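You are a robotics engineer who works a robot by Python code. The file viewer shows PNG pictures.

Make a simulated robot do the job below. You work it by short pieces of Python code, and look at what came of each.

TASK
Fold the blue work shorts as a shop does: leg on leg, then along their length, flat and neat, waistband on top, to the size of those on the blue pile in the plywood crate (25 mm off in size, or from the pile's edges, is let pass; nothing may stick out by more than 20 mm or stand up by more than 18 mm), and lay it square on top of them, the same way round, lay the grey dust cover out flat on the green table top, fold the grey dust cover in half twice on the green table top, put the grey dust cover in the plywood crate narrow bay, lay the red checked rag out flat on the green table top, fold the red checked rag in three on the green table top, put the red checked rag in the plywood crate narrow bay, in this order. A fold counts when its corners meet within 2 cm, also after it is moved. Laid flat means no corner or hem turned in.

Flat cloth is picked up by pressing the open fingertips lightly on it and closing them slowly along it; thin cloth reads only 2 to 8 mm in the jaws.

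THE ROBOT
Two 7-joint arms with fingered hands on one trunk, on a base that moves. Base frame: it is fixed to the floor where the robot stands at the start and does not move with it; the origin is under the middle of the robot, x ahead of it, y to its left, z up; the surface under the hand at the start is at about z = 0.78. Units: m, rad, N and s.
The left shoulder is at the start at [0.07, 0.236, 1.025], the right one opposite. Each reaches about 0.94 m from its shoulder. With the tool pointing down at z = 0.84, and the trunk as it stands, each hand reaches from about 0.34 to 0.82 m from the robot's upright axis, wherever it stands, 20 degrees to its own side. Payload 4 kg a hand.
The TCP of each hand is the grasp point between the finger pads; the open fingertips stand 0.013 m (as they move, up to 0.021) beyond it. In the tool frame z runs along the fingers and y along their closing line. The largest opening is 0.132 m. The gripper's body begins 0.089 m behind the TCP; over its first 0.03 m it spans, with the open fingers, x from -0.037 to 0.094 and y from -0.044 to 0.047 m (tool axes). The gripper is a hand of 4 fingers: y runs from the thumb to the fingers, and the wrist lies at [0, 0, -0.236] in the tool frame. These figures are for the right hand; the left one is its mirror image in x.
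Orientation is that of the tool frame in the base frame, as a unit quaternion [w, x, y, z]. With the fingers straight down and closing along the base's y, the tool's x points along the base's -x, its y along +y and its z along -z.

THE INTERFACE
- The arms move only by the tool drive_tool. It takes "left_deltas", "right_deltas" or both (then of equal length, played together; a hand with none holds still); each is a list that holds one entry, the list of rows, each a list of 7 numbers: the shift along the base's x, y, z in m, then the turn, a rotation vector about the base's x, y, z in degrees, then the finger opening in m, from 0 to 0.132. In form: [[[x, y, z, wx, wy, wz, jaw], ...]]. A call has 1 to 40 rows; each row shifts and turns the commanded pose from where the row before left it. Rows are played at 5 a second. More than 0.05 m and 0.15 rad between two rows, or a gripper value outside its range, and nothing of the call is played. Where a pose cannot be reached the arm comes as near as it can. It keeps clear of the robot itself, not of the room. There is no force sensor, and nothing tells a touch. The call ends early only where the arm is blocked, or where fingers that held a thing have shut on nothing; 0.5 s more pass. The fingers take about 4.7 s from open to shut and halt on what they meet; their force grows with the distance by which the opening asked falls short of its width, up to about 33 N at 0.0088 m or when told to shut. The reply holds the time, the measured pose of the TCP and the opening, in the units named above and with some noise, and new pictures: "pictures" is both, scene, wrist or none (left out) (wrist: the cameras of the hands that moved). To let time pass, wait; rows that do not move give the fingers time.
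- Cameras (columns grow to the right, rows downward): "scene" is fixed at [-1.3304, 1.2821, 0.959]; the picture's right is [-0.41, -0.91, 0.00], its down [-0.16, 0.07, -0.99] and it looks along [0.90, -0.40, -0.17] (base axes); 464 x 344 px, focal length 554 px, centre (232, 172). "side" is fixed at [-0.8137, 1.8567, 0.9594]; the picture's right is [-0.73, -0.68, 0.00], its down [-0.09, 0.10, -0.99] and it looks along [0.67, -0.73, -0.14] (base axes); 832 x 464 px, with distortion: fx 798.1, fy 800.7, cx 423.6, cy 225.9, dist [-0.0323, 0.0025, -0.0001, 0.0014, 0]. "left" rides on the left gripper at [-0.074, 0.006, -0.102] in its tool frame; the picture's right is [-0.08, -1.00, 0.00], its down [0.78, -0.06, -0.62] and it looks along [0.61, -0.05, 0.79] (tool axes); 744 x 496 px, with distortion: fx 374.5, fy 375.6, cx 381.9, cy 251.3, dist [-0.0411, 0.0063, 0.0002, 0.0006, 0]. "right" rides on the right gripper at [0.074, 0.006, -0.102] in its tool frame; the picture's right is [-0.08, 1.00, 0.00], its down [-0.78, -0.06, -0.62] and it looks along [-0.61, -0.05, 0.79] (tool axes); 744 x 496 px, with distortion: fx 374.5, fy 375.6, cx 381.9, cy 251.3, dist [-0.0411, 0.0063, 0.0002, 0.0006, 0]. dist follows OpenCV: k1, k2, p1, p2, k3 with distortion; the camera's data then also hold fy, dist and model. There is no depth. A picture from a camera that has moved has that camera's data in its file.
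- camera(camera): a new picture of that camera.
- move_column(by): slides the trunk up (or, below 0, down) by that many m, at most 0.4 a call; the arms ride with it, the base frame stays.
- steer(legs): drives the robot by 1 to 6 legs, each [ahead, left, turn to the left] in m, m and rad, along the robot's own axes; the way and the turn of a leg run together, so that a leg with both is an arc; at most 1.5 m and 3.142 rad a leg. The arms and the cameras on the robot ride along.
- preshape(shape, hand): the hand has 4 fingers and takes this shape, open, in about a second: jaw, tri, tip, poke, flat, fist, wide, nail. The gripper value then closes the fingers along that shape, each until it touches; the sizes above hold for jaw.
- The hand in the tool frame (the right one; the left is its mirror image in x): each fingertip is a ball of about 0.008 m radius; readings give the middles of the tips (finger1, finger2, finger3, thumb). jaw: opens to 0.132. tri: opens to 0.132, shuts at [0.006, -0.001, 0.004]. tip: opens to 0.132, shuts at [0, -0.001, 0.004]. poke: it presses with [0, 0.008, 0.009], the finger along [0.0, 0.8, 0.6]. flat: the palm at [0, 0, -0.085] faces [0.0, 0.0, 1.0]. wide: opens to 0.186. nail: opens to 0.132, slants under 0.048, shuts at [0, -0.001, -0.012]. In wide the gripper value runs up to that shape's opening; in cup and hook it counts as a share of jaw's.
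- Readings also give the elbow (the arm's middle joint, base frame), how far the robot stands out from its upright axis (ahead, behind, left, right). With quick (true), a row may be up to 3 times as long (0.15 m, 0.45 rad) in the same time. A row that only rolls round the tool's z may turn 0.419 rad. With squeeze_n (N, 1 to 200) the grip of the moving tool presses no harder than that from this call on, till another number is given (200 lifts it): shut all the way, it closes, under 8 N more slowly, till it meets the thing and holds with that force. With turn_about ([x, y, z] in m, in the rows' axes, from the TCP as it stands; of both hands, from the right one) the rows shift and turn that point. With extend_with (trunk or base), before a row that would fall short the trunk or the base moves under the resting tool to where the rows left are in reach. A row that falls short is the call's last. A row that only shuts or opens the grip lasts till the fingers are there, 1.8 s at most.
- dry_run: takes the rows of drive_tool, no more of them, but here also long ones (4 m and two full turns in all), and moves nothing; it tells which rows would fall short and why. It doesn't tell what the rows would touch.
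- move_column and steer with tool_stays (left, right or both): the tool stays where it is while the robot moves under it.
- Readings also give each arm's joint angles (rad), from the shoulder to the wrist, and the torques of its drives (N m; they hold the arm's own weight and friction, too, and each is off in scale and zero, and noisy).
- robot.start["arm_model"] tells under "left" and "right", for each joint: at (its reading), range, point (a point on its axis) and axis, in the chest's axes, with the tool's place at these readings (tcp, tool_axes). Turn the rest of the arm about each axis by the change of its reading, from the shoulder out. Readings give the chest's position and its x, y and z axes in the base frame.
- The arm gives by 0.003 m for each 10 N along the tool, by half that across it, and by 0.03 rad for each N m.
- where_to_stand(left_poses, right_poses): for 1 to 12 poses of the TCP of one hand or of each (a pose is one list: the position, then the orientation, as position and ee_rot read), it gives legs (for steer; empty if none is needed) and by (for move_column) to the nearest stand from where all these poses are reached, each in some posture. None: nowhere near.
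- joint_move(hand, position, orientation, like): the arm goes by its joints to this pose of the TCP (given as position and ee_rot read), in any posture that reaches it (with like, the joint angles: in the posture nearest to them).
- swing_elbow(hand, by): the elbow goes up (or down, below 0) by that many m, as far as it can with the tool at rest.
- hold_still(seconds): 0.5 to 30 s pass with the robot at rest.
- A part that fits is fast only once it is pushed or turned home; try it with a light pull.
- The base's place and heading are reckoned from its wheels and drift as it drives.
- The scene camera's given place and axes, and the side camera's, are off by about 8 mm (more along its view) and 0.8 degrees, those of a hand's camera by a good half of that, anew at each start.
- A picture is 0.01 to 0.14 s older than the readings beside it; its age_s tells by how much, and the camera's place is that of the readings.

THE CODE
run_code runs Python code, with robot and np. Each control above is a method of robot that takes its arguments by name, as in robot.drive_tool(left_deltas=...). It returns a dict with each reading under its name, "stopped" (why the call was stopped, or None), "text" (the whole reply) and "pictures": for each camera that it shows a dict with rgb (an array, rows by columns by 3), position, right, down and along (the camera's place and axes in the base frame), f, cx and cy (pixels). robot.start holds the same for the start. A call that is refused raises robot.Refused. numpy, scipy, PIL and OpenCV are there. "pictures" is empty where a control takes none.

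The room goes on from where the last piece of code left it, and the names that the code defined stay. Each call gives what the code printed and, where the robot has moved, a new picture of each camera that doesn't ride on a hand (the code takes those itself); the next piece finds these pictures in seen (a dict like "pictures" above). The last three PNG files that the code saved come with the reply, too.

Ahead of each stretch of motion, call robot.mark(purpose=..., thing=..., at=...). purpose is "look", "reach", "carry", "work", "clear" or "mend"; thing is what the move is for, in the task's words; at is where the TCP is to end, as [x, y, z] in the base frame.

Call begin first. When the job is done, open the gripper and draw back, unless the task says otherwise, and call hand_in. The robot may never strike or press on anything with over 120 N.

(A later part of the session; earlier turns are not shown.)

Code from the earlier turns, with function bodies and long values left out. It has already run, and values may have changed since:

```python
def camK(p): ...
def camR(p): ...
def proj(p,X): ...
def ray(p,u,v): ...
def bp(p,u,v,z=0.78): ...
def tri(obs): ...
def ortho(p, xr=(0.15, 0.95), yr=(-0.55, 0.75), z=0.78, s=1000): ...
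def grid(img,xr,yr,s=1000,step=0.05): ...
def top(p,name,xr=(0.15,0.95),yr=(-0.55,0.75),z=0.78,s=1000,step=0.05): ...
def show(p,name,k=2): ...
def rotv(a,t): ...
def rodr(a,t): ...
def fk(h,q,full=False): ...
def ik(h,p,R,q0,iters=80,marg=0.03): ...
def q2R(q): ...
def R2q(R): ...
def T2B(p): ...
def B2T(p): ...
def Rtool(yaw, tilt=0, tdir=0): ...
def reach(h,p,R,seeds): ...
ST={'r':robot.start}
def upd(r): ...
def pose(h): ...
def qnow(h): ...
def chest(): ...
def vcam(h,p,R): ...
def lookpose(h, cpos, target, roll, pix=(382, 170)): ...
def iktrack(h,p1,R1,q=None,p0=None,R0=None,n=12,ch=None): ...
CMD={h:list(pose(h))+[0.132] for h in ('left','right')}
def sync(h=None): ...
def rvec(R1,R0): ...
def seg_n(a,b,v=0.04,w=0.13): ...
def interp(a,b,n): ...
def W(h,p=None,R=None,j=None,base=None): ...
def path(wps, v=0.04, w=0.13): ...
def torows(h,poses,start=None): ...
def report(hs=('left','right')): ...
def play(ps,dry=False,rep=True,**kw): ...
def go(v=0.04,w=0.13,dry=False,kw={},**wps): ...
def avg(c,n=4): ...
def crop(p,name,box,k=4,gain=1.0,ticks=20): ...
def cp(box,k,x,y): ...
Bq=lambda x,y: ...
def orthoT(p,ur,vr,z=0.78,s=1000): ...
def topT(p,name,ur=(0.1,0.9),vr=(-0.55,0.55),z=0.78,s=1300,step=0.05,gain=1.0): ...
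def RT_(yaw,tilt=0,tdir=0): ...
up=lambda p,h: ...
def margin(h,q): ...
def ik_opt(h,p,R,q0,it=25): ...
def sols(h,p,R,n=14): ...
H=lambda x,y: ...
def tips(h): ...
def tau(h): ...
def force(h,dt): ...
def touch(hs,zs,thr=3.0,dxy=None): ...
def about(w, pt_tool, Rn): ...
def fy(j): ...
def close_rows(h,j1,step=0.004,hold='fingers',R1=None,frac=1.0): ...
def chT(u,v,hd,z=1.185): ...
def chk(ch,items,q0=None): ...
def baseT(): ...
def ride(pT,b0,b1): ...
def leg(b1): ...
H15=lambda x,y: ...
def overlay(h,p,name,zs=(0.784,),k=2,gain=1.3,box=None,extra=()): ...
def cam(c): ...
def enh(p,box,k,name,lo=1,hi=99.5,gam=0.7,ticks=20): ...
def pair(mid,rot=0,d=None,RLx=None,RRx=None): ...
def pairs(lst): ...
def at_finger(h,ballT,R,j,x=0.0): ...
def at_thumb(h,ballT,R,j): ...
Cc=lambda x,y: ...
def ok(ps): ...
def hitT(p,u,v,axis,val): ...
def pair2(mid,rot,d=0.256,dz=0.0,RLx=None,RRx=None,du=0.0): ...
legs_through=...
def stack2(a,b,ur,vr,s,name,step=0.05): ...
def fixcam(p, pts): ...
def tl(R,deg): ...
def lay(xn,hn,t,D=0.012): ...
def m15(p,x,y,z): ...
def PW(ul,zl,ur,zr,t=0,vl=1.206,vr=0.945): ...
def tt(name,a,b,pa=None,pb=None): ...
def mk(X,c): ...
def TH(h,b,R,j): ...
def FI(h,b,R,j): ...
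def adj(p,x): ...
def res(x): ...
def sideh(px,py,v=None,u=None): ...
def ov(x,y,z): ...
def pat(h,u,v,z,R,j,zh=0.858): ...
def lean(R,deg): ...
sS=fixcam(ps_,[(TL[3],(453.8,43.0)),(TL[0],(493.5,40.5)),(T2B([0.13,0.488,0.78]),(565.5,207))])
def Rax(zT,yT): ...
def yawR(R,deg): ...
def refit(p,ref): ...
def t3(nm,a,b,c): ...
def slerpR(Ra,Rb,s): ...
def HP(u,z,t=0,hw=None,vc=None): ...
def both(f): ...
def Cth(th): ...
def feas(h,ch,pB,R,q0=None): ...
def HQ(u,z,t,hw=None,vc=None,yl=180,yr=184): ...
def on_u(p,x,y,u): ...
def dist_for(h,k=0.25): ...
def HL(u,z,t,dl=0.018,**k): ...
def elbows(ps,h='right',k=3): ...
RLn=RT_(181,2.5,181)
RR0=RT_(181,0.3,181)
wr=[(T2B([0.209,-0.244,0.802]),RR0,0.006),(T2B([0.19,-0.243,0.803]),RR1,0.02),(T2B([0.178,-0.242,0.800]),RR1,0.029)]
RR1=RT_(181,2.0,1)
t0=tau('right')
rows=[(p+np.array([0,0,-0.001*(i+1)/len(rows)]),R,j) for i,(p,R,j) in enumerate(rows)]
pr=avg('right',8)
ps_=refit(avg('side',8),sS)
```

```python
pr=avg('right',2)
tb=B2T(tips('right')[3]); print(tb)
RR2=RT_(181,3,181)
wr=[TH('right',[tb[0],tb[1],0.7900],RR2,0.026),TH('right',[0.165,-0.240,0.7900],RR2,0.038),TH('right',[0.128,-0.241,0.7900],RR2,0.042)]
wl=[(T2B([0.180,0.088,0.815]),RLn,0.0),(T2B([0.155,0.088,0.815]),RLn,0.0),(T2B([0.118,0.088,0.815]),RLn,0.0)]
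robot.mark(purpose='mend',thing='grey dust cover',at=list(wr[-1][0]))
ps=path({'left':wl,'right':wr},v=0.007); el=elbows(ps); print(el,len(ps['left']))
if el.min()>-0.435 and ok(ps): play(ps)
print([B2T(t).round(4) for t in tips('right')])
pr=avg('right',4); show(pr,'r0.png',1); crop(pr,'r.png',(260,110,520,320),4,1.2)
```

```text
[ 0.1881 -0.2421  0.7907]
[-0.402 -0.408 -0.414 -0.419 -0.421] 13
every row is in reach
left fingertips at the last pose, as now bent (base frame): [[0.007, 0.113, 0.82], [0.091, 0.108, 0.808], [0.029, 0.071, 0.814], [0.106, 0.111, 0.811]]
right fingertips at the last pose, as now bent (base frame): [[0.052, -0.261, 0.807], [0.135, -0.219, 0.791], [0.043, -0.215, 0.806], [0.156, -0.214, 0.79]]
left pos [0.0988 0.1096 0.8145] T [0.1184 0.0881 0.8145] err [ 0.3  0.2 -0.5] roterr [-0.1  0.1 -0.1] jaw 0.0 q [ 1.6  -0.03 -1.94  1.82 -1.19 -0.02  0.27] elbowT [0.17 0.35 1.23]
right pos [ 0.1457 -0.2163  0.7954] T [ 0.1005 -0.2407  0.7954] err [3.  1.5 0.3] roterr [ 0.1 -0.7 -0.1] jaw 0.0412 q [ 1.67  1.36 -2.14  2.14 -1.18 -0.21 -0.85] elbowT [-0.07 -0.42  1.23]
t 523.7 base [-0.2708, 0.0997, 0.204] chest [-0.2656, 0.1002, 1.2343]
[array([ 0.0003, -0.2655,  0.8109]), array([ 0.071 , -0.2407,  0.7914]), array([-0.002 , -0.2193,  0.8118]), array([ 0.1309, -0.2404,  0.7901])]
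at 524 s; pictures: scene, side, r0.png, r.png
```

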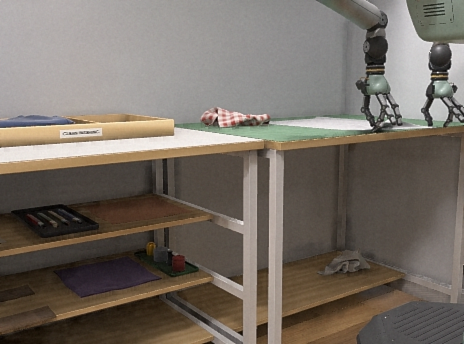

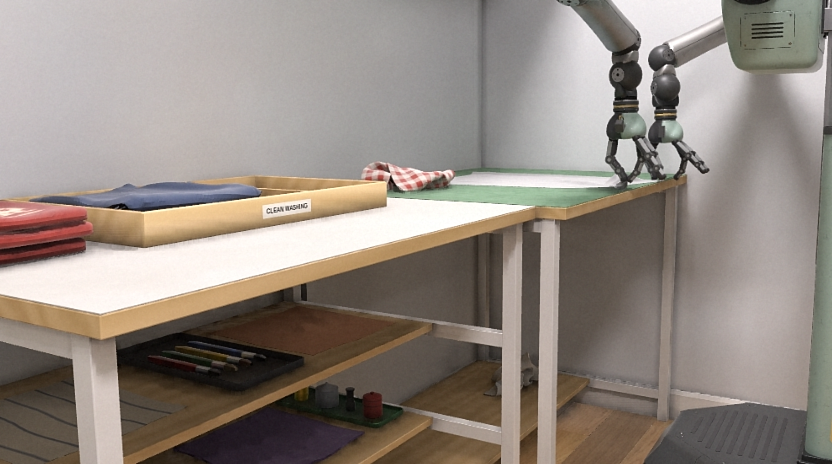

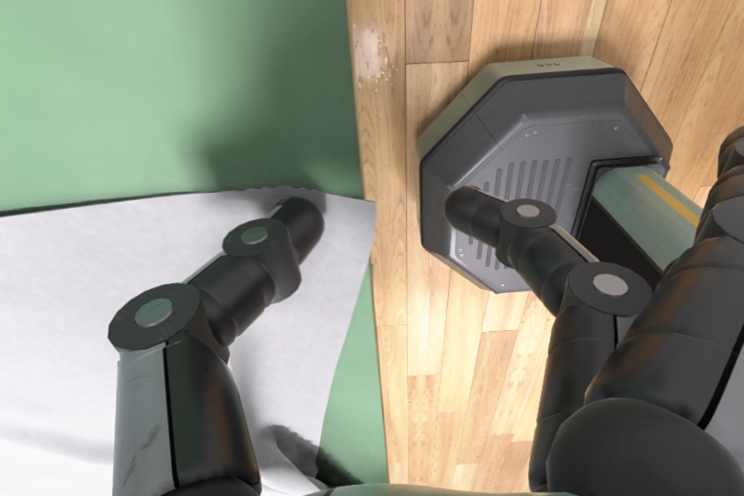

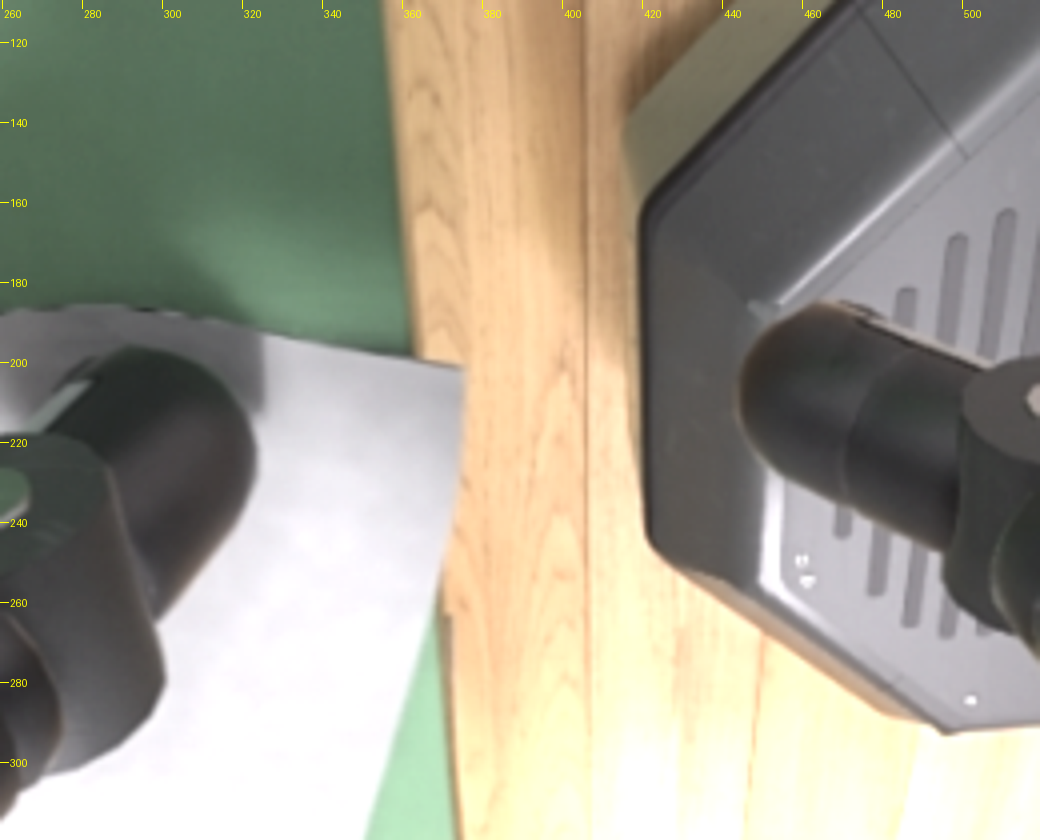

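```python
print(B2T(bp(pr,363,199,0.780)).round(4),B2T(bp(pr,375,201,0.781)).round(4),B2T(bp(pr,358,100,0.780)).round(4))
RR3=RT_(178,16,358)
wr=[TH('right',[0.1095,-0.2415,0.7900],RR2,0.046),TH('right',[0.1095,-0.2415,0.799],RR2,0.048),TH('right',[0.128,-0.237,0.794],RT_(178,12,358),0.05),FI('right',[0.075,-0.235,0.7735],RR3,0.05)]
wl=[(T2B([0.102,0.088,0.815]),RLn,0.0)]*4
ps=path({'left':wl,'right':wr},v=[0.007,0.006,0.008,0.008]); el=elbows(ps,k=2); print(el,len(ps['left']))
if el.min()>-0.45 and ok(ps): play(ps)
print([B2T(t).round(4) for t in tips('right')])
pr=avg('right',4); crop(pr,'r.png',(260,110,520,320),4,1.0)
ps_=refit(avg('side',8),sS); enh(ps_,(610,140,730,210),8,'c.png',lo=0.5,hi=99.9,gam=1.0)
```

```text
[ 0.1061 -0.2423  0.78  ] [ 0.1018 -0.2417  0.781 ] [ 0.1044 -0.2775  0.78  ]
[-0.424 -0.426 -0.43  -0.434 -0.434 -0.434] 10
every row is in reach
left fingertips at the last pose, as now bent (base frame): [[-0.008, 0.11, 0.82], [0.076, 0.105, 0.808], [0.013, 0.068, 0.814], [0.09, 0.108, 0.811]]
right fingertips at the last pose, as now bent (base frame): [[0.054, -0.249, 0.769], [0.124, -0.214, 0.772], [0.045, -0.204, 0.768], [0.179, -0.205, 0.79]]
left pos [0.0829 0.1067 0.8149] T [0.1022 0.0884 0.8149] err [ 0.1  0.4 -0.1] roterr [ 0.   0.  -0.1] jaw 0.0 q [ 1.59 -0.03 -1.93  1.86 -1.2  -0.04  0.31] elbowT [0.17 0.35 1.23]
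right pos [ 0.1498 -0.21    0.7853] T [ 0.1057 -0.2353  0.7853] err [ 0.7  0.9 -2. ] roterr [ 0.1  0.3 -0.1] jaw 0.0499 q [ 1.56  1.56 -2.17  2.3  -0.83 -0.56 -1.01] elbowT [-0.15 -0.43  1.22]
t 526.3 base [-0.2708, 0.0997, 0.204] chest [-0.2664, 0.0995, 1.2343]
[array([ 0.0046, -0.2548,  0.7688]), array([ 0.0756, -0.2339,  0.7717]), array([ 0.0045, -0.2086,  0.7693]), array([ 0.1393, -0.2359,  0.7911])]
at 526 s; pictures: scene, side, r.png, c.png
```

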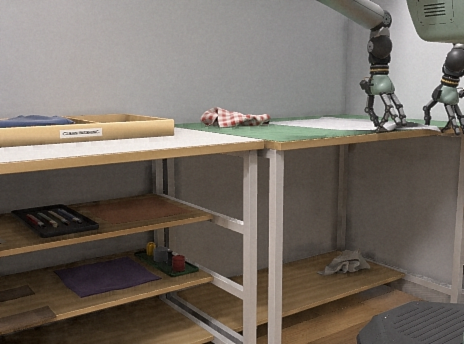

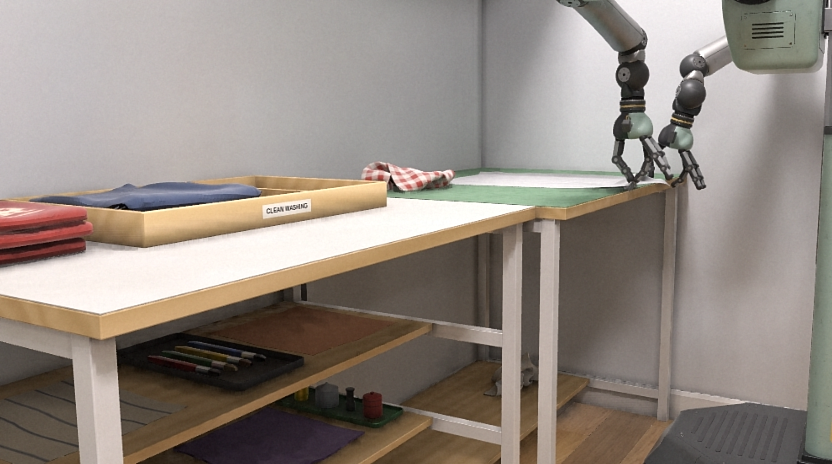

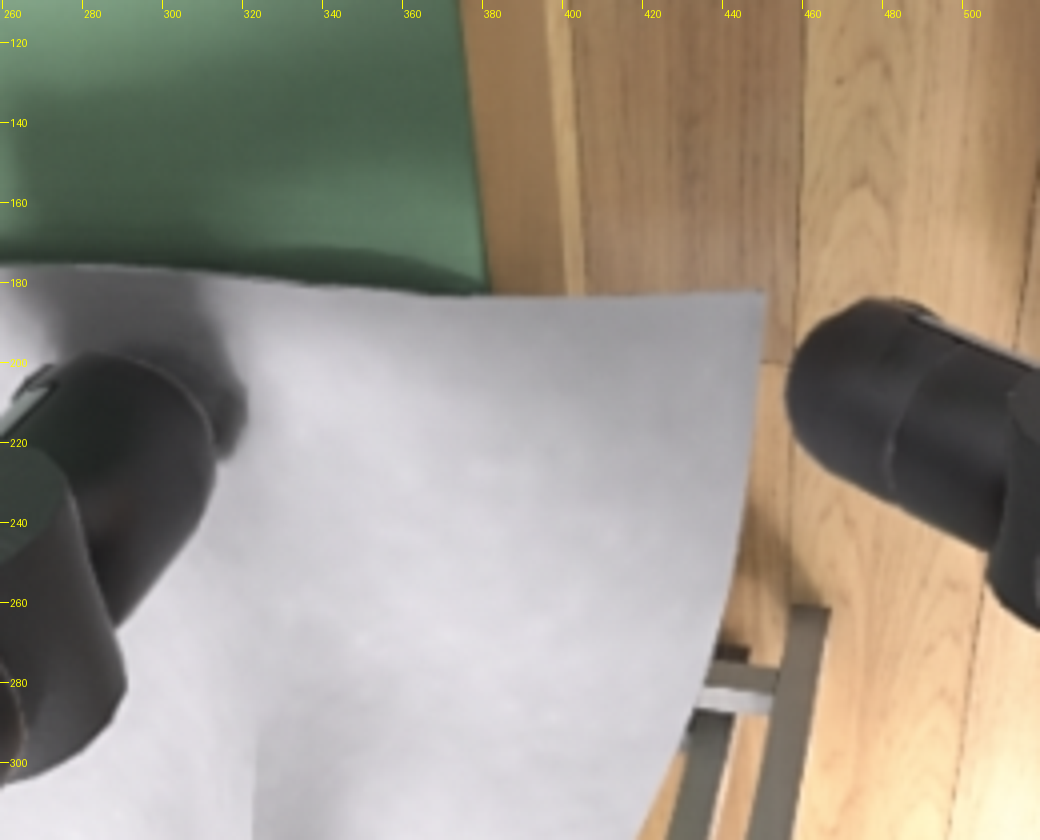

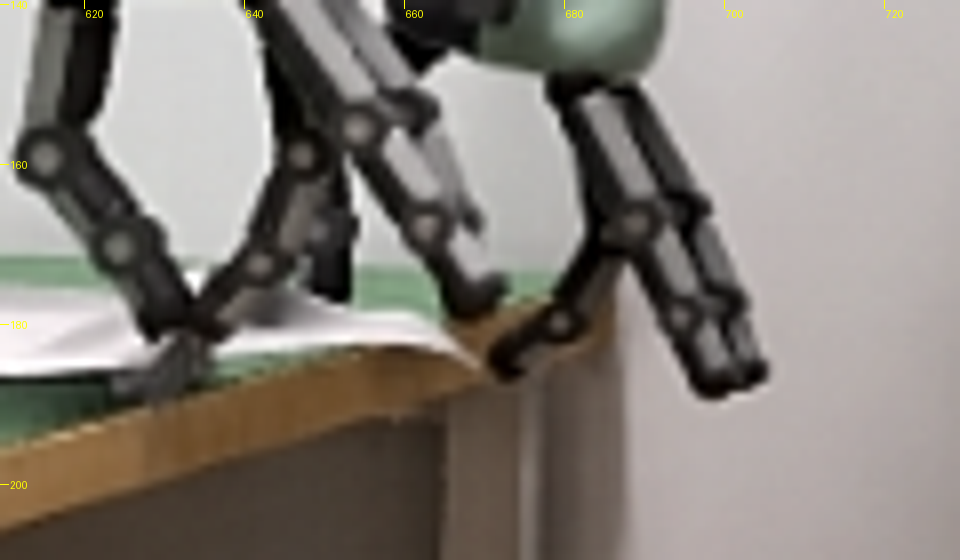

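```python
RR4=RT_(178,18.5,358)
wr=[FI('right',[0.073,-0.2365,0.770],RT_(178,16,358),0.066),FI('right',[0.074,-0.2365,0.7625],RR4,0.08),FI('right',[0.093,-0.2365,0.7625],RR4,0.08),FI('right',[0.094,-0.2365,0.778],RT_(179,11,359),0.07),FI('right',[0.097,-0.2365,0.793],RT_(180,2,0),0.055)]
ps=path({'right':wr},v=0.006); el=elbows(ps,k=2); print(el,len(ps['right']))
if el.min()>-0.45 and ok(ps): play(ps)
print([B2T(t).round(4) for t in tips('right')])
pr=avg('right',3); crop(pr,'r.png',(260,110,520,320),4,1.0)
ps_=refit(avg('side',8),sS); enh(ps_,(610,140,730,210),8,'c.png',lo=0.5,hi=99.9,gam=1.0)
```

```text
[-0.434 -0.434 -0.434 -0.433 -0.428 -0.419 -0.419] 12
every row is in reach
right fingertips at the last pose, as now bent (base frame): [[0.081, -0.248, 0.806], [0.144, -0.212, 0.791], [0.071, -0.203, 0.806], [0.21, -0.199, 0.796]]
right pos [ 0.1767 -0.2056  0.7981] T [ 0.133  -0.2362  0.7981] err [ 1.1  0.5 -1.1] roterr [0.2 0.1 0.1] jaw 0.056 q [ 1.63  1.34 -2.07  2.11 -1.14 -0.23 -0.85] elbowT [-0.07 -0.41  1.23]
t 529.2 base [-0.2708, 0.0997, 0.204] chest [-0.2656, 0.0999, 1.2342]
[array([ 0.033 , -0.2593,  0.8042]), array([ 0.1005, -0.2361,  0.7921]), array([ 0.0307, -0.2132,  0.8054]), array([ 0.1724, -0.2361,  0.7972])]
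at 529 s; pictures: scene, side, r.png, c.png
```

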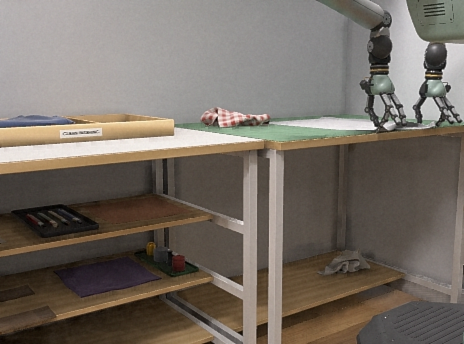

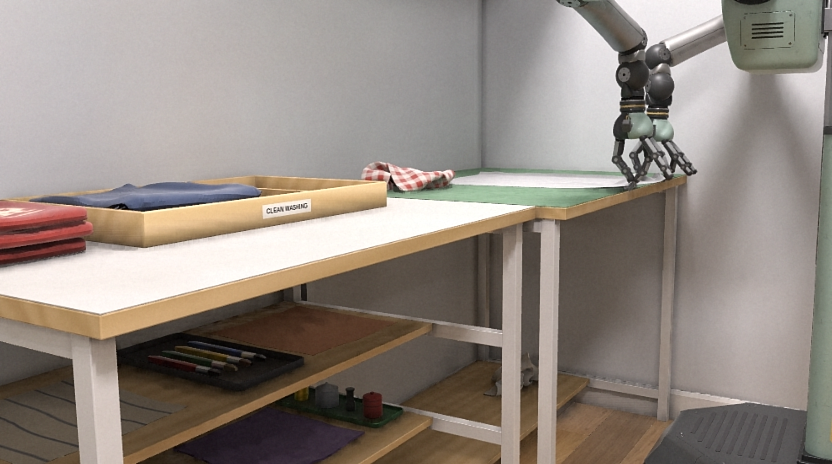

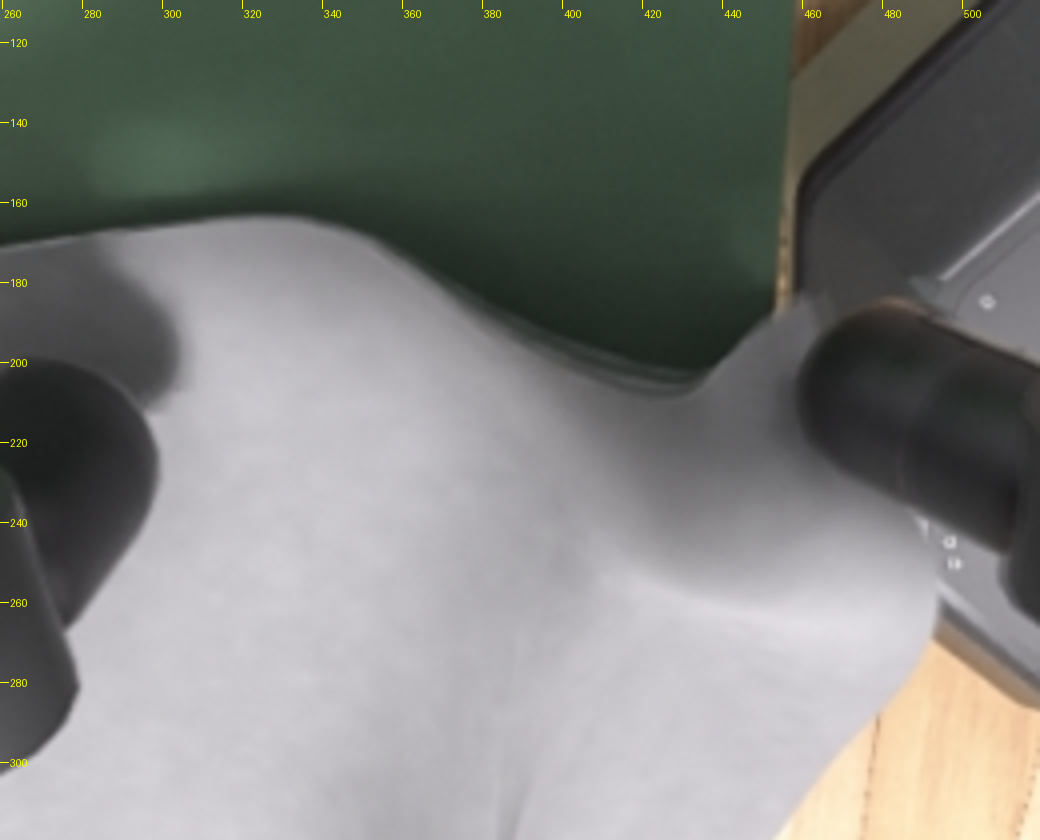

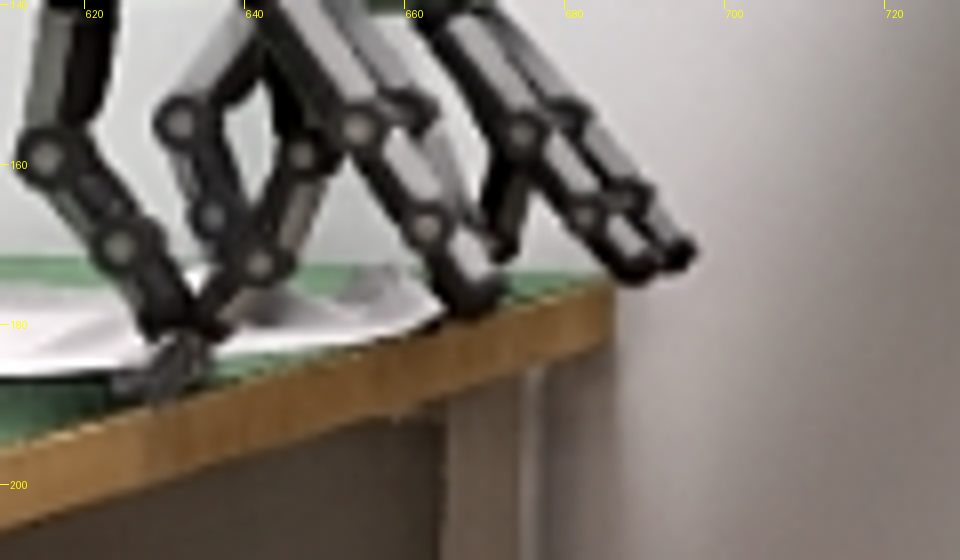

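```python
RR5=RT_(180,1.0,0)
wr=[FI('right',[0.102,-0.2375,0.7915],RR5,0.04),FI('right',[0.106,-0.238,0.7905],RR5,0.02),FI('right',[0.108,-0.238,0.790],RR5,0.008),FI('right',[0.108,-0.238,0.790],RR5,0.0)]
rows=[];cur=tuple(CMD['right'])
for w,n in zip(wr,(3,4,3,2)): rows+=interp(cur,w,n); cur=w
play({'right':rows}); print(ST['r']['right_fingertips'],[B2T(t).round(4) for t in tips('right')])
pr=avg('right',3); crop(pr,'r.png',(260,110,520,320),4,1.0)
```

```text
right pos [ 0.1613 -0.21    0.7937] T [ 0.117  -0.2375  0.7937] err [ 1.5  0.8 -1.4] roterr [ 0.2 -0.1  0.1] jaw 0.0094 q [ 1.61  1.36 -2.08  2.14 -1.14 -0.25 -0.86] elbowT [-0.08 -0.42  1.22]
t 532.4 base [-0.2708, 0.0997, 0.204] chest [-0.2659, 0.0998, 1.2342]
[[0.0232, 0.087, -0.0009], [0.0006, 0.0053, 0.0026], [-0.0233, 0.0874, -0.0011], [-0.0001, -0.0114, 0.0017]] [array([ 0.0301, -0.261 ,  0.7928]), array([ 0.1118, -0.2381,  0.791 ]), array([ 0.0296, -0.2145,  0.7931]), array([ 0.1285, -0.2374,  0.7922])]
at 532 s; pictures: scene, side, r.png
```

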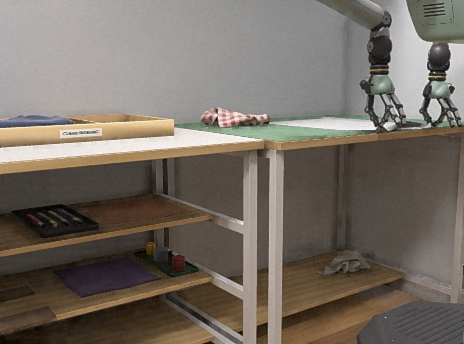

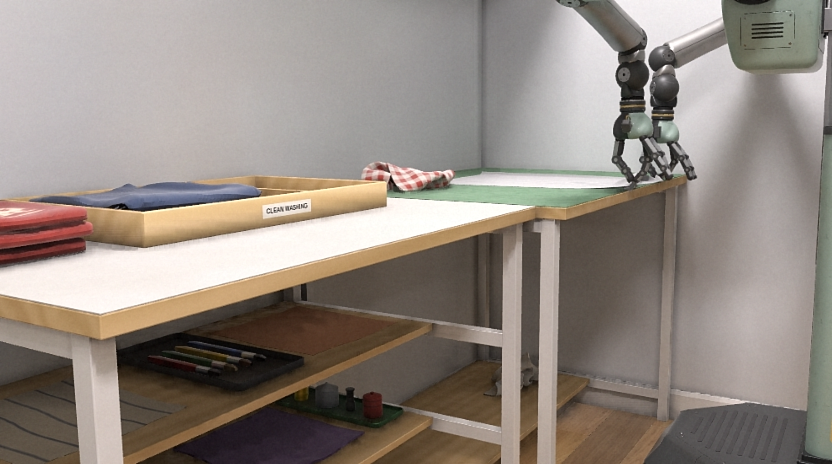

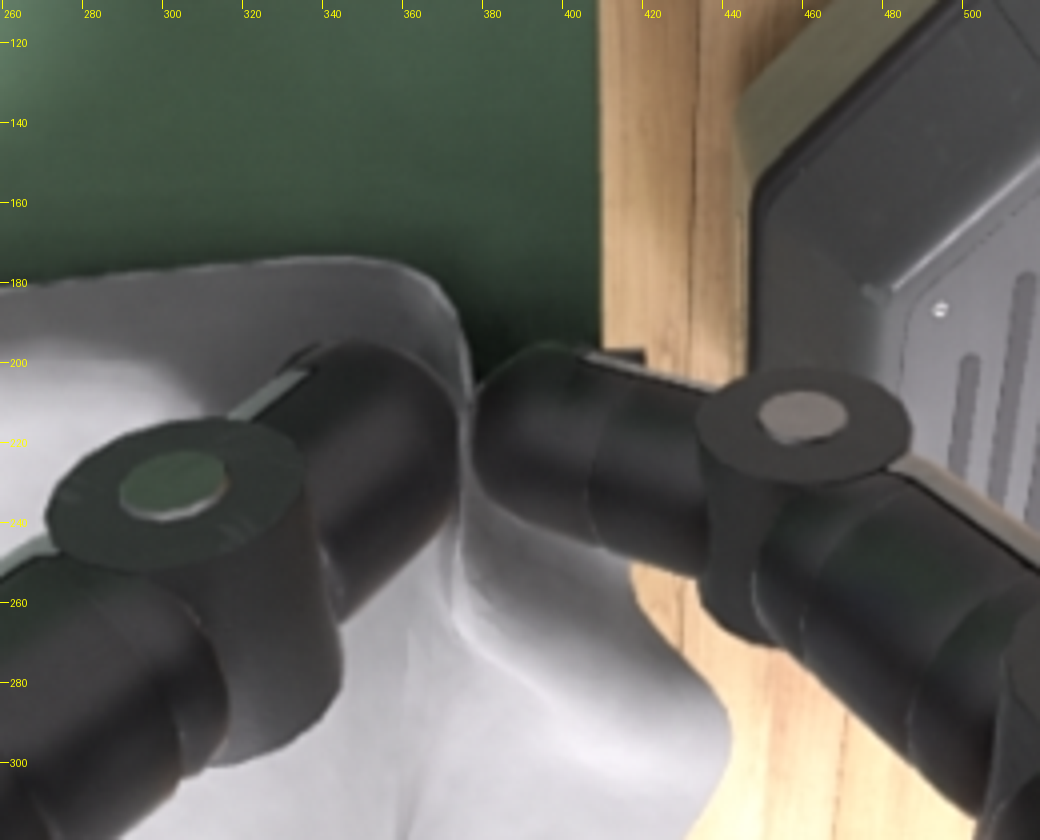

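```python
def H2(u,z,t,vl=0.091,vr=-0.238,du=0.008):
    f=lambda y:(RT_(y,t,0) if t>=0 else RT_(y,-t,180))
    return ((T2B([u-du/2,vl,z]),f(180),0.0),(T2B([u+du/2,vr,z]),f(180),0.0))
W_=[H2(0.122,0.835,0,vl=0.089),H2(0.17,0.90,3),H2(0.26,0.975,8),H2(0.35,1.005,14),H2(0.43,0.995,20)]
robot.mark(purpose='work',thing='grey dust cover',at=list(T2B([0.63,-0.075,0.80])))
ps=path({'left':[w[0] for w in W_],'right':[w[1] for w in W_]},v=[0.012,0.022,0.028,0.028,0.022])
el=elbows(ps); print(el)
if el.min()>-0.44 and ok(ps): play(ps)
pl=avg('left',4); pr=avg('right',4); show(pl,'l.png',1); show(pr,'r.png',1)
ps_=refit(avg('side',6),sS); crop(ps_,'a.png',(420,60,680,215),4,1.1,ticks=20)
```

```text
[-0.421 -0.418 -0.41  -0.394 -0.374 -0.352 -0.332 -0.332]
every row is in reach
left fingertips at the last pose, as now bent (base frame): [[0.314, 0.179, 0.965], [0.396, 0.171, 0.986], [0.336, 0.136, 0.965], [0.409, 0.174, 0.994]]
right fingertips at the last pose, as now bent (base frame): [[0.398, -0.187, 0.965], [0.47, -0.149, 0.99], [0.389, -0.141, 0.965], [0.486, -0.146, 0.996]]
left pos [0.4023 0.1719 0.9937] T [0.4282 0.0897 0.9937] err [ 2.4 -0.8 -1.3] roterr [-0.   0.2 -0. ] jaw 0.0 q [ 1.96 -0.13 -2.09  1.14 -1.1   0.25 -0.25] elbowT [0.15 0.31 1.35]
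right pos [ 0.4745 -0.1481  0.9927] T [ 0.4363 -0.2382  0.9927] err [ 2.3  0.2 -2.3] roterr [-0.  -0.1  0.1] jaw 0.0085 q [ 1.98  0.86 -2.08  1.43 -1.12  0.1  -1.  ] elbowT [ 0.06 -0.33  1.32]
t 537.7 base [-0.2708, 0.0997, 0.204] chest [-0.2639, 0.1002, 1.2344]
at 539 s; pictures: scene, side, l.png, r.png, a.png
```

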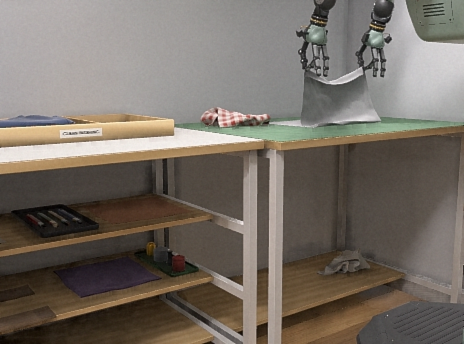

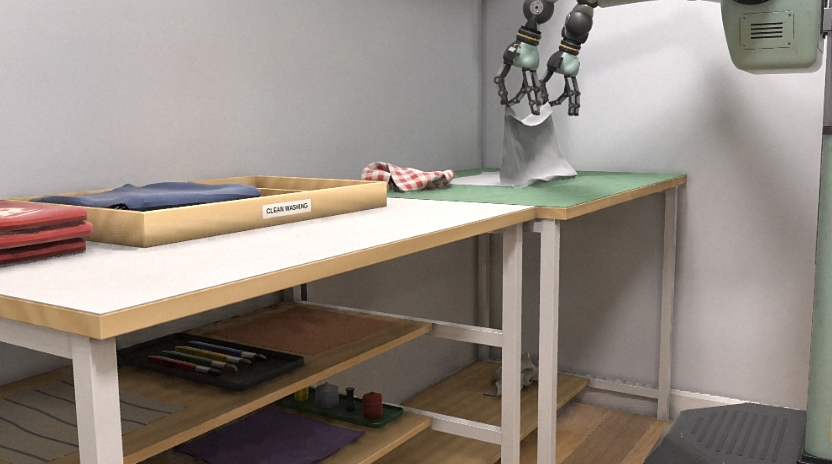

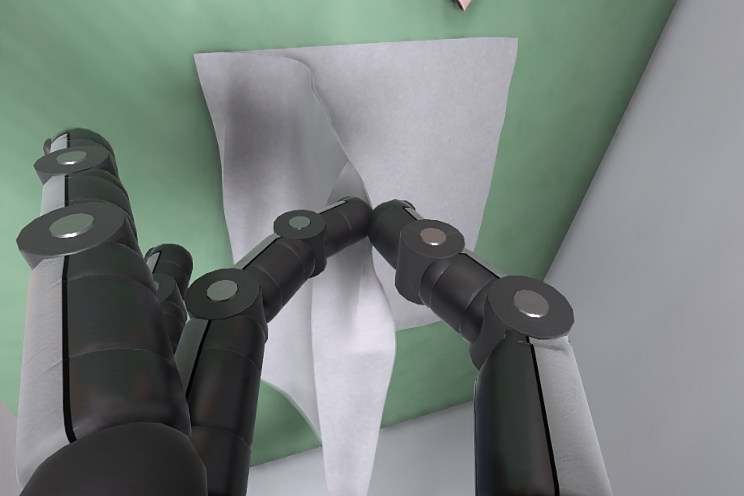

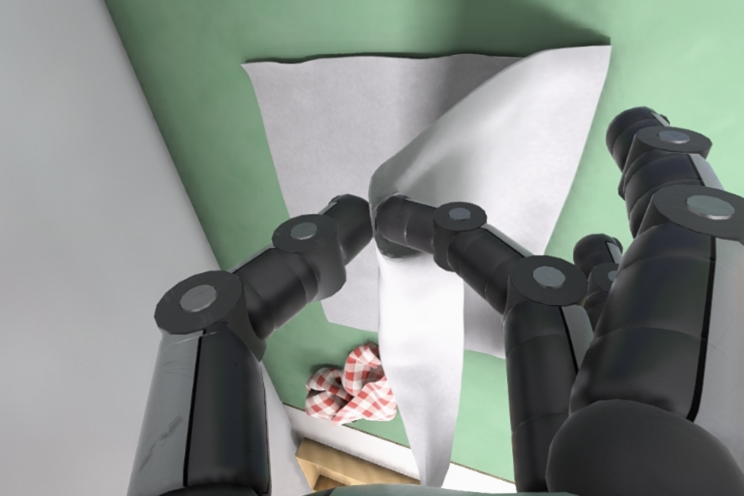

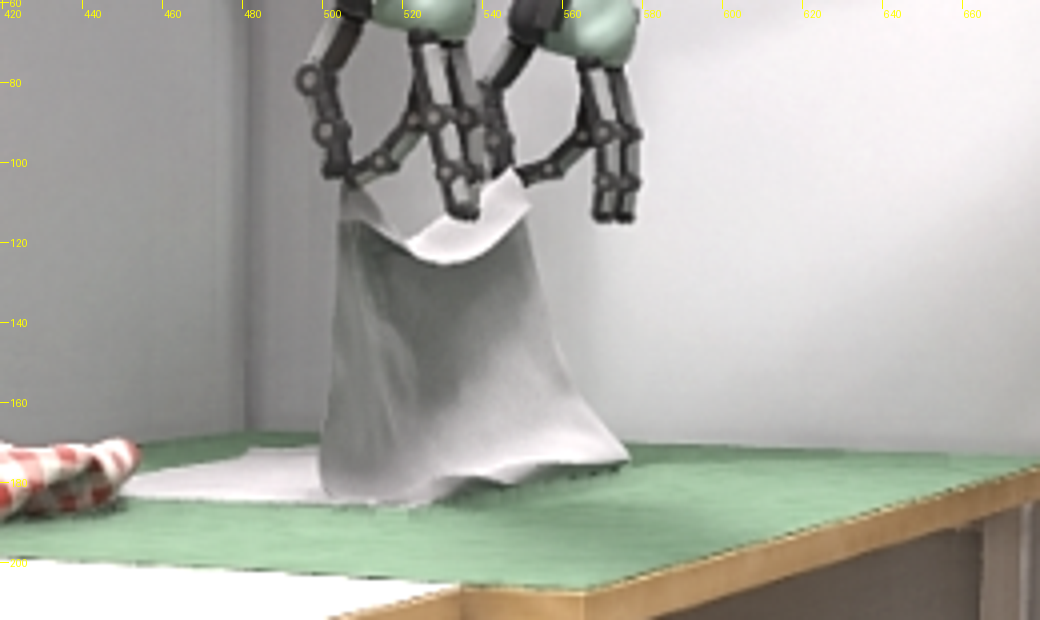

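```python
print('FL',B2T(bp(pl,517,38,0.782)).round(3)); tt('FL',(517,38),(328,322),pl,pr)
print('FR',[B2T(bp(pr,241,65,z)).round(3) for z in (0.782,0.79)])
print('foldL',B2T(bp(pl,194,54,0.787)).round(3),'foldR',B2T(bp(pr,610,45,0.787)).round(3))
print('wall',B2T(bp(pl,620,130,0.78)).round(3),B2T(bp(pr,170,160,0.78)).round(3))
# elbow check for the new stand
ch=chT(0.01,0.13,0,1.235); c,Rc=ch
for w in (W_[-1],H2(0.54,0.92,10),H2(0.63,0.80,-2.5)):
    q,e,m=feas('right',ch,w[1][0],w[1][1]); ql,el_,ml=feas('left',ch,w[0][0],w[0][1]); print(B2T(Rc@fk('right',q,True)[2][3]+c).round(3),round(e,3),round(m,2),round(el_,3),round(ml,2))
```

```text
FL [0.628 0.119 0.782]
FL [0.635 0.118 0.771] [array([-1.8, -0.2]), array([-1.1,  0.3])]
FR [array([ 0.653, -0.244,  0.782]), array([ 0.646, -0.246,  0.79 ])]
foldL [0.367 0.105 0.787] foldR [ 0.351 -0.257  0.787]
wall [0.812 0.028 0.78 ] [ 0.803 -0.137  0.78 ]
[ 0.142 -0.449  1.266] 0.0 0.03 0.0 0.37
[ 0.264 -0.396  1.292] 0.0 0.26 0.0 0.39
[ 0.384 -0.273  1.223] 0.0 0.33 0.0 0.12
at 539 s; pictures: none, as the robot has not moved
```

```python
W_=[H2(0.35,1.02,14,vl=0.095,du=0.01),H2(0.275,1.005,10,vl=0.095,du=0.014),H2(0.345,1.005,12,vl=0.096,vr=-0.236,du=0.018),H2(0.42,0.955,14,vl=0.098,vr=-0.234,du=0.018),H2(0.475,0.90,14,vl=0.10,vr=-0.232,du=0.018)]
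robot.mark(purpose='mend',thing='grey dust cover',at=list(T2B([0.475,-0.07,0.90])))
ps=path({'left':[w[0] for w in W_],'right':[w[1] for w in W_]},v=[0.025,0.02,0.02,0.022,0.018])
el=elbows(ps); print(el)
if el.min()>-0.44 and ok(ps): play(ps)
pl=avg('left',4); pr=avg('right',4); show(pl,'l.png',1); show(pr,'r.png',1)
ps_=refit(avg('side',6),sS); crop(ps_,'a.png',(420,100,640,215),5,1.1,ticks=20)
```

```text
[-0.352 -0.37  -0.376 -0.351 -0.331 -0.305 -0.274 -0.261]
every row is in reach
left fingertips at the last pose, as now bent (base frame): [[0.349, 0.194, 0.879], [0.432, 0.187, 0.891], [0.37, 0.152, 0.877], [0.445, 0.19, 0.897]]
right fingertips at the last pose, as now bent (base frame): [[0.453, -0.17, 0.876], [0.517, -0.134, 0.895], [0.445, -0.125, 0.876], [0.533, -0.13, 0.899]]
left pos [0.4385 0.189  0.899 ] T [0.467  0.0994 0.899 ] err [ 1.1 -0.4 -1. ] roterr [-0.2 -0.1  0. ] jaw 0.0 q [ 1.71 -0.28 -2.25  0.67 -1.04  0.42 -0.46] elbowT [0.15 0.27 1.26]
right pos [ 0.5223 -0.1319  0.8984] T [ 0.4863 -0.2317  0.8984] err [ 2.2  0.8 -1.6] roterr [-0.2 -0.1  0.1] jaw 0.0085 q [ 1.74  0.6  -2.13  0.97 -1.02  0.27 -1.11] elbowT [ 0.13 -0.26  1.27]
t 544.2 base [-0.2708, 0.0997, 0.204] chest [-0.2637, 0.1006, 1.2348]
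at 544 s; pictures: scene, side, l.png, r.png, a.png
```

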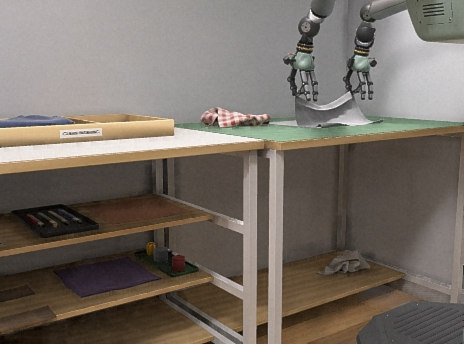

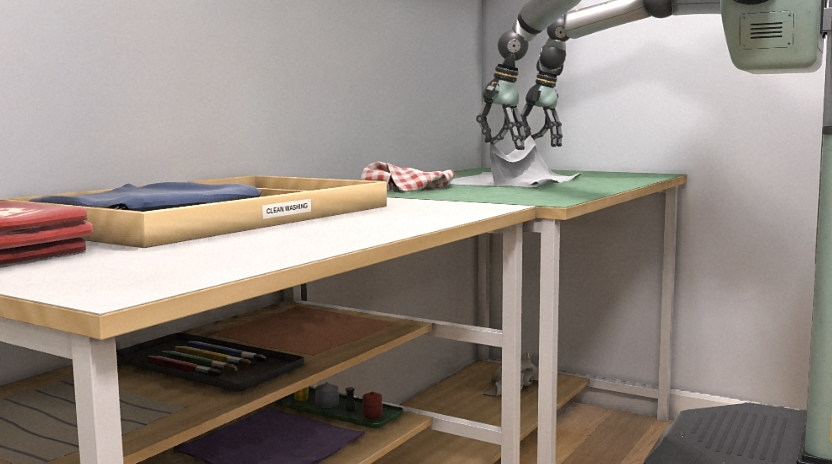

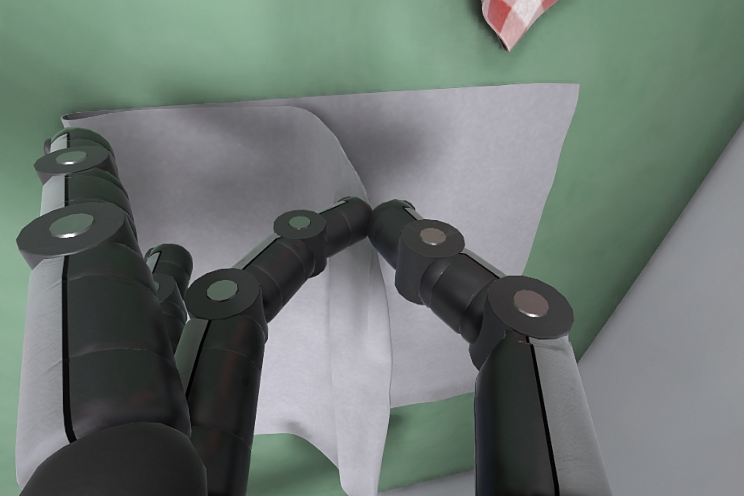

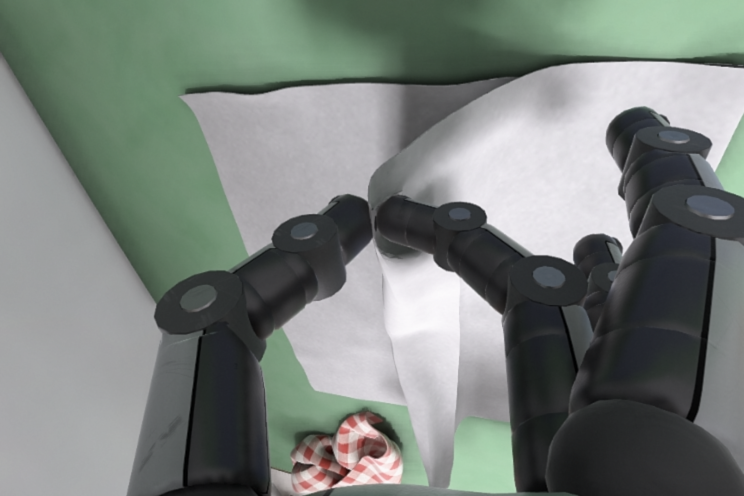

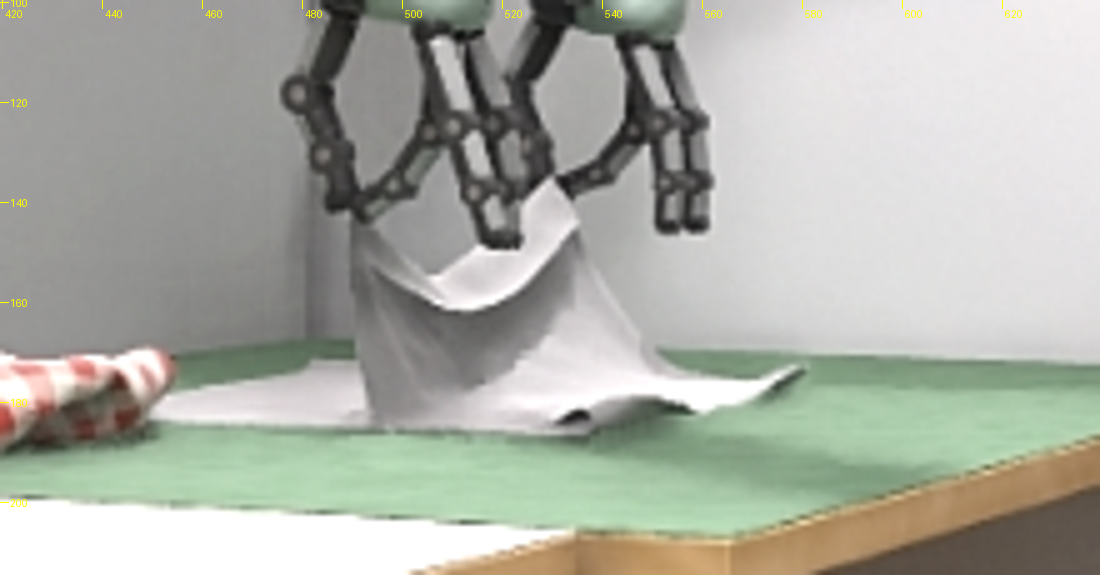

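```python
print('FL',B2T(bp(pl,579,84,0.782)).round(3)); tt('FL',(579,84),(314,390),pl,pr)
print('FR',[B2T(bp(pr,180,97,z)).round(3) for z in (0.782,0.79)])
print('foldL',B2T(bp(pl,62,118,0.787)).round(3),'rightedge',B2T(bp(pr,743,68,0.79)).round(3),B2T(bp(pr,400,84,0.786)).round(3),B2T(bp(pr,600,62,0.79)).round(3))
robot.mark(purpose='work',thing='grey dust cover',at=list(T2B([0.60,-0.065,0.80])))
r=upd(robot.steer(legs=legs_through([(-0.02,0.13,0.0)]),tool_stays='both')); print(r['stopped']); sync(); report(); print(baseT())
CMD['left'][2]=0.0;CMD['right'][2]=0.0
pl=avg('left',4); pr=avg('right',4); show(pl,'l.png',1); show(pr,'r.png',1)
```

```text
FL [0.628 0.12  0.782]
FL [0.635 0.118 0.772] [array([-1.8, -0.3]), array([-0.9,  0.4])]
FR [array([ 0.655, -0.242,  0.782]), array([ 0.647, -0.244,  0.79 ])]
foldL [0.335 0.102 0.787] rightedge [ 0.345 -0.256  0.79 ] [ 0.503 -0.248  0.786] [ 0.405 -0.259  0.79 ]
None
left pos [0.4398 0.1912 0.8993] T [0.4687 0.1013 0.8993] err [0. 0. 0.] roterr [0. 0. 0.] jaw 0.0 q [ 1.83  0.07 -1.96  1.82 -1.2  -0.07  0.16] elbowT [0.39 0.36 1.31]
right pos [ 0.5247 -0.1311  0.8982] T [ 0.4888 -0.2314  0.8982] err [0. 0. 0.] roterr [0. 0. 0.] jaw 0.0085 q [ 1.91  1.17 -2.09  2.01 -1.15 -0.15 -0.78] elbowT [ 0.2  -0.41  1.27]
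t 549.2 base [-0.0478, 0.1233, 0.198] chest [-0.0438, 0.1249, 1.2342]
(np.float64(-0.01847724862845119), np.float64(0.13106121197029424), np.float64(-0.02602486474652288))
at 549 s; pictures: scene, side, l.png, r.png
```

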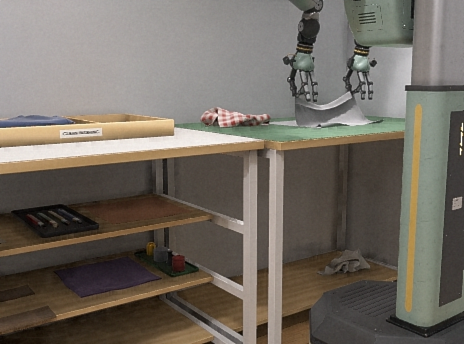

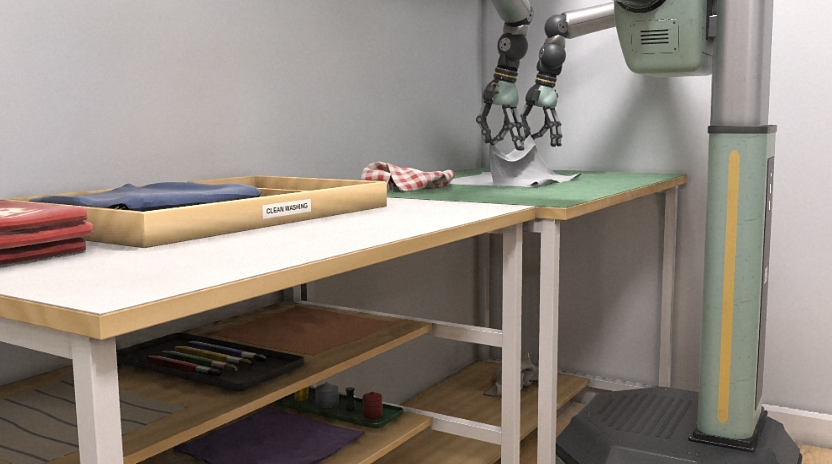

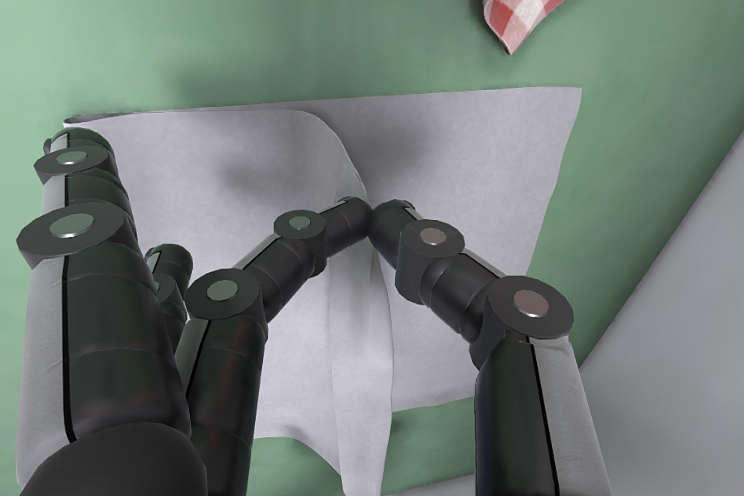

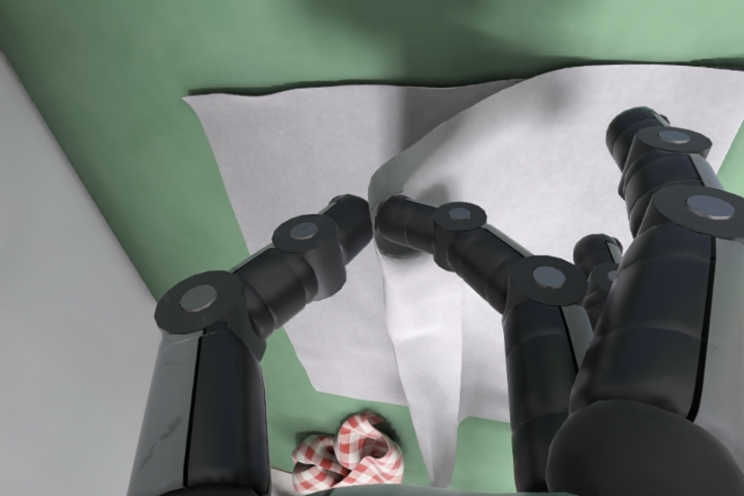

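```python
W_=[H2(0.52,0.872,6,vl=0.108,vr=-0.235,du=0.018),H2(0.572,0.828,-2,vl=0.112,vr=-0.235,du=0.02)]
ps=path({'left':[w[0] for w in W_],'right':[w[1] for w in W_]},v=[0.012,0.014])
el=elbows(ps); print(el)
if el.min()>-0.44 and ok(ps): play(ps)
pl=avg('left',4); pr=avg('right',4); show(pl,'l.png',1); show(pr,'r.png',1)
ps_=refit(avg('side',6),sS); crop(ps_,'a.png',(420,110,620,205),5,1.1,ticks=20)
```

```text
[-0.393 -0.365 -0.321 -0.304]
every row is in reach
left fingertips at the last pose, as now bent (base frame): [[0.438, 0.224, 0.833], [0.522, 0.217, 0.822], [0.459, 0.181, 0.827], [0.535, 0.22, 0.824]]
right fingertips at the last pose, as now bent (base frame): [[0.544, -0.154, 0.827], [0.611, -0.117, 0.827], [0.536, -0.109, 0.827], [0.628, -0.114, 0.826]]
left pos [0.5299 0.2187 0.828 ] T [0.5625 0.1106 0.828 ] err [ 0.7 -1.3  0. ] roterr [-0.1 -0.2 -0.1] jaw 0.0 q [ 1.66 -0.07 -2.1   1.09 -1.13  0.34 -0.36] elbowT [0.39 0.32 1.25]
right pos [ 0.6167 -0.1162  0.8285] T [ 0.582  -0.2348  0.8285] err [-0.1  0.2  0.5] roterr [ 0.3 -0.3 -0.1] jaw 0.0085 q [ 1.68  0.7  -2.12  1.23 -1.17  0.25 -1.01] elbowT [ 0.33 -0.31  1.25]
t 552.4 base [-0.048, 0.1232, 0.198] chest [-0.0435, 0.125, 1.2342]
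at 552 s; pictures: scene, side, l.png, r.png, a.png
```

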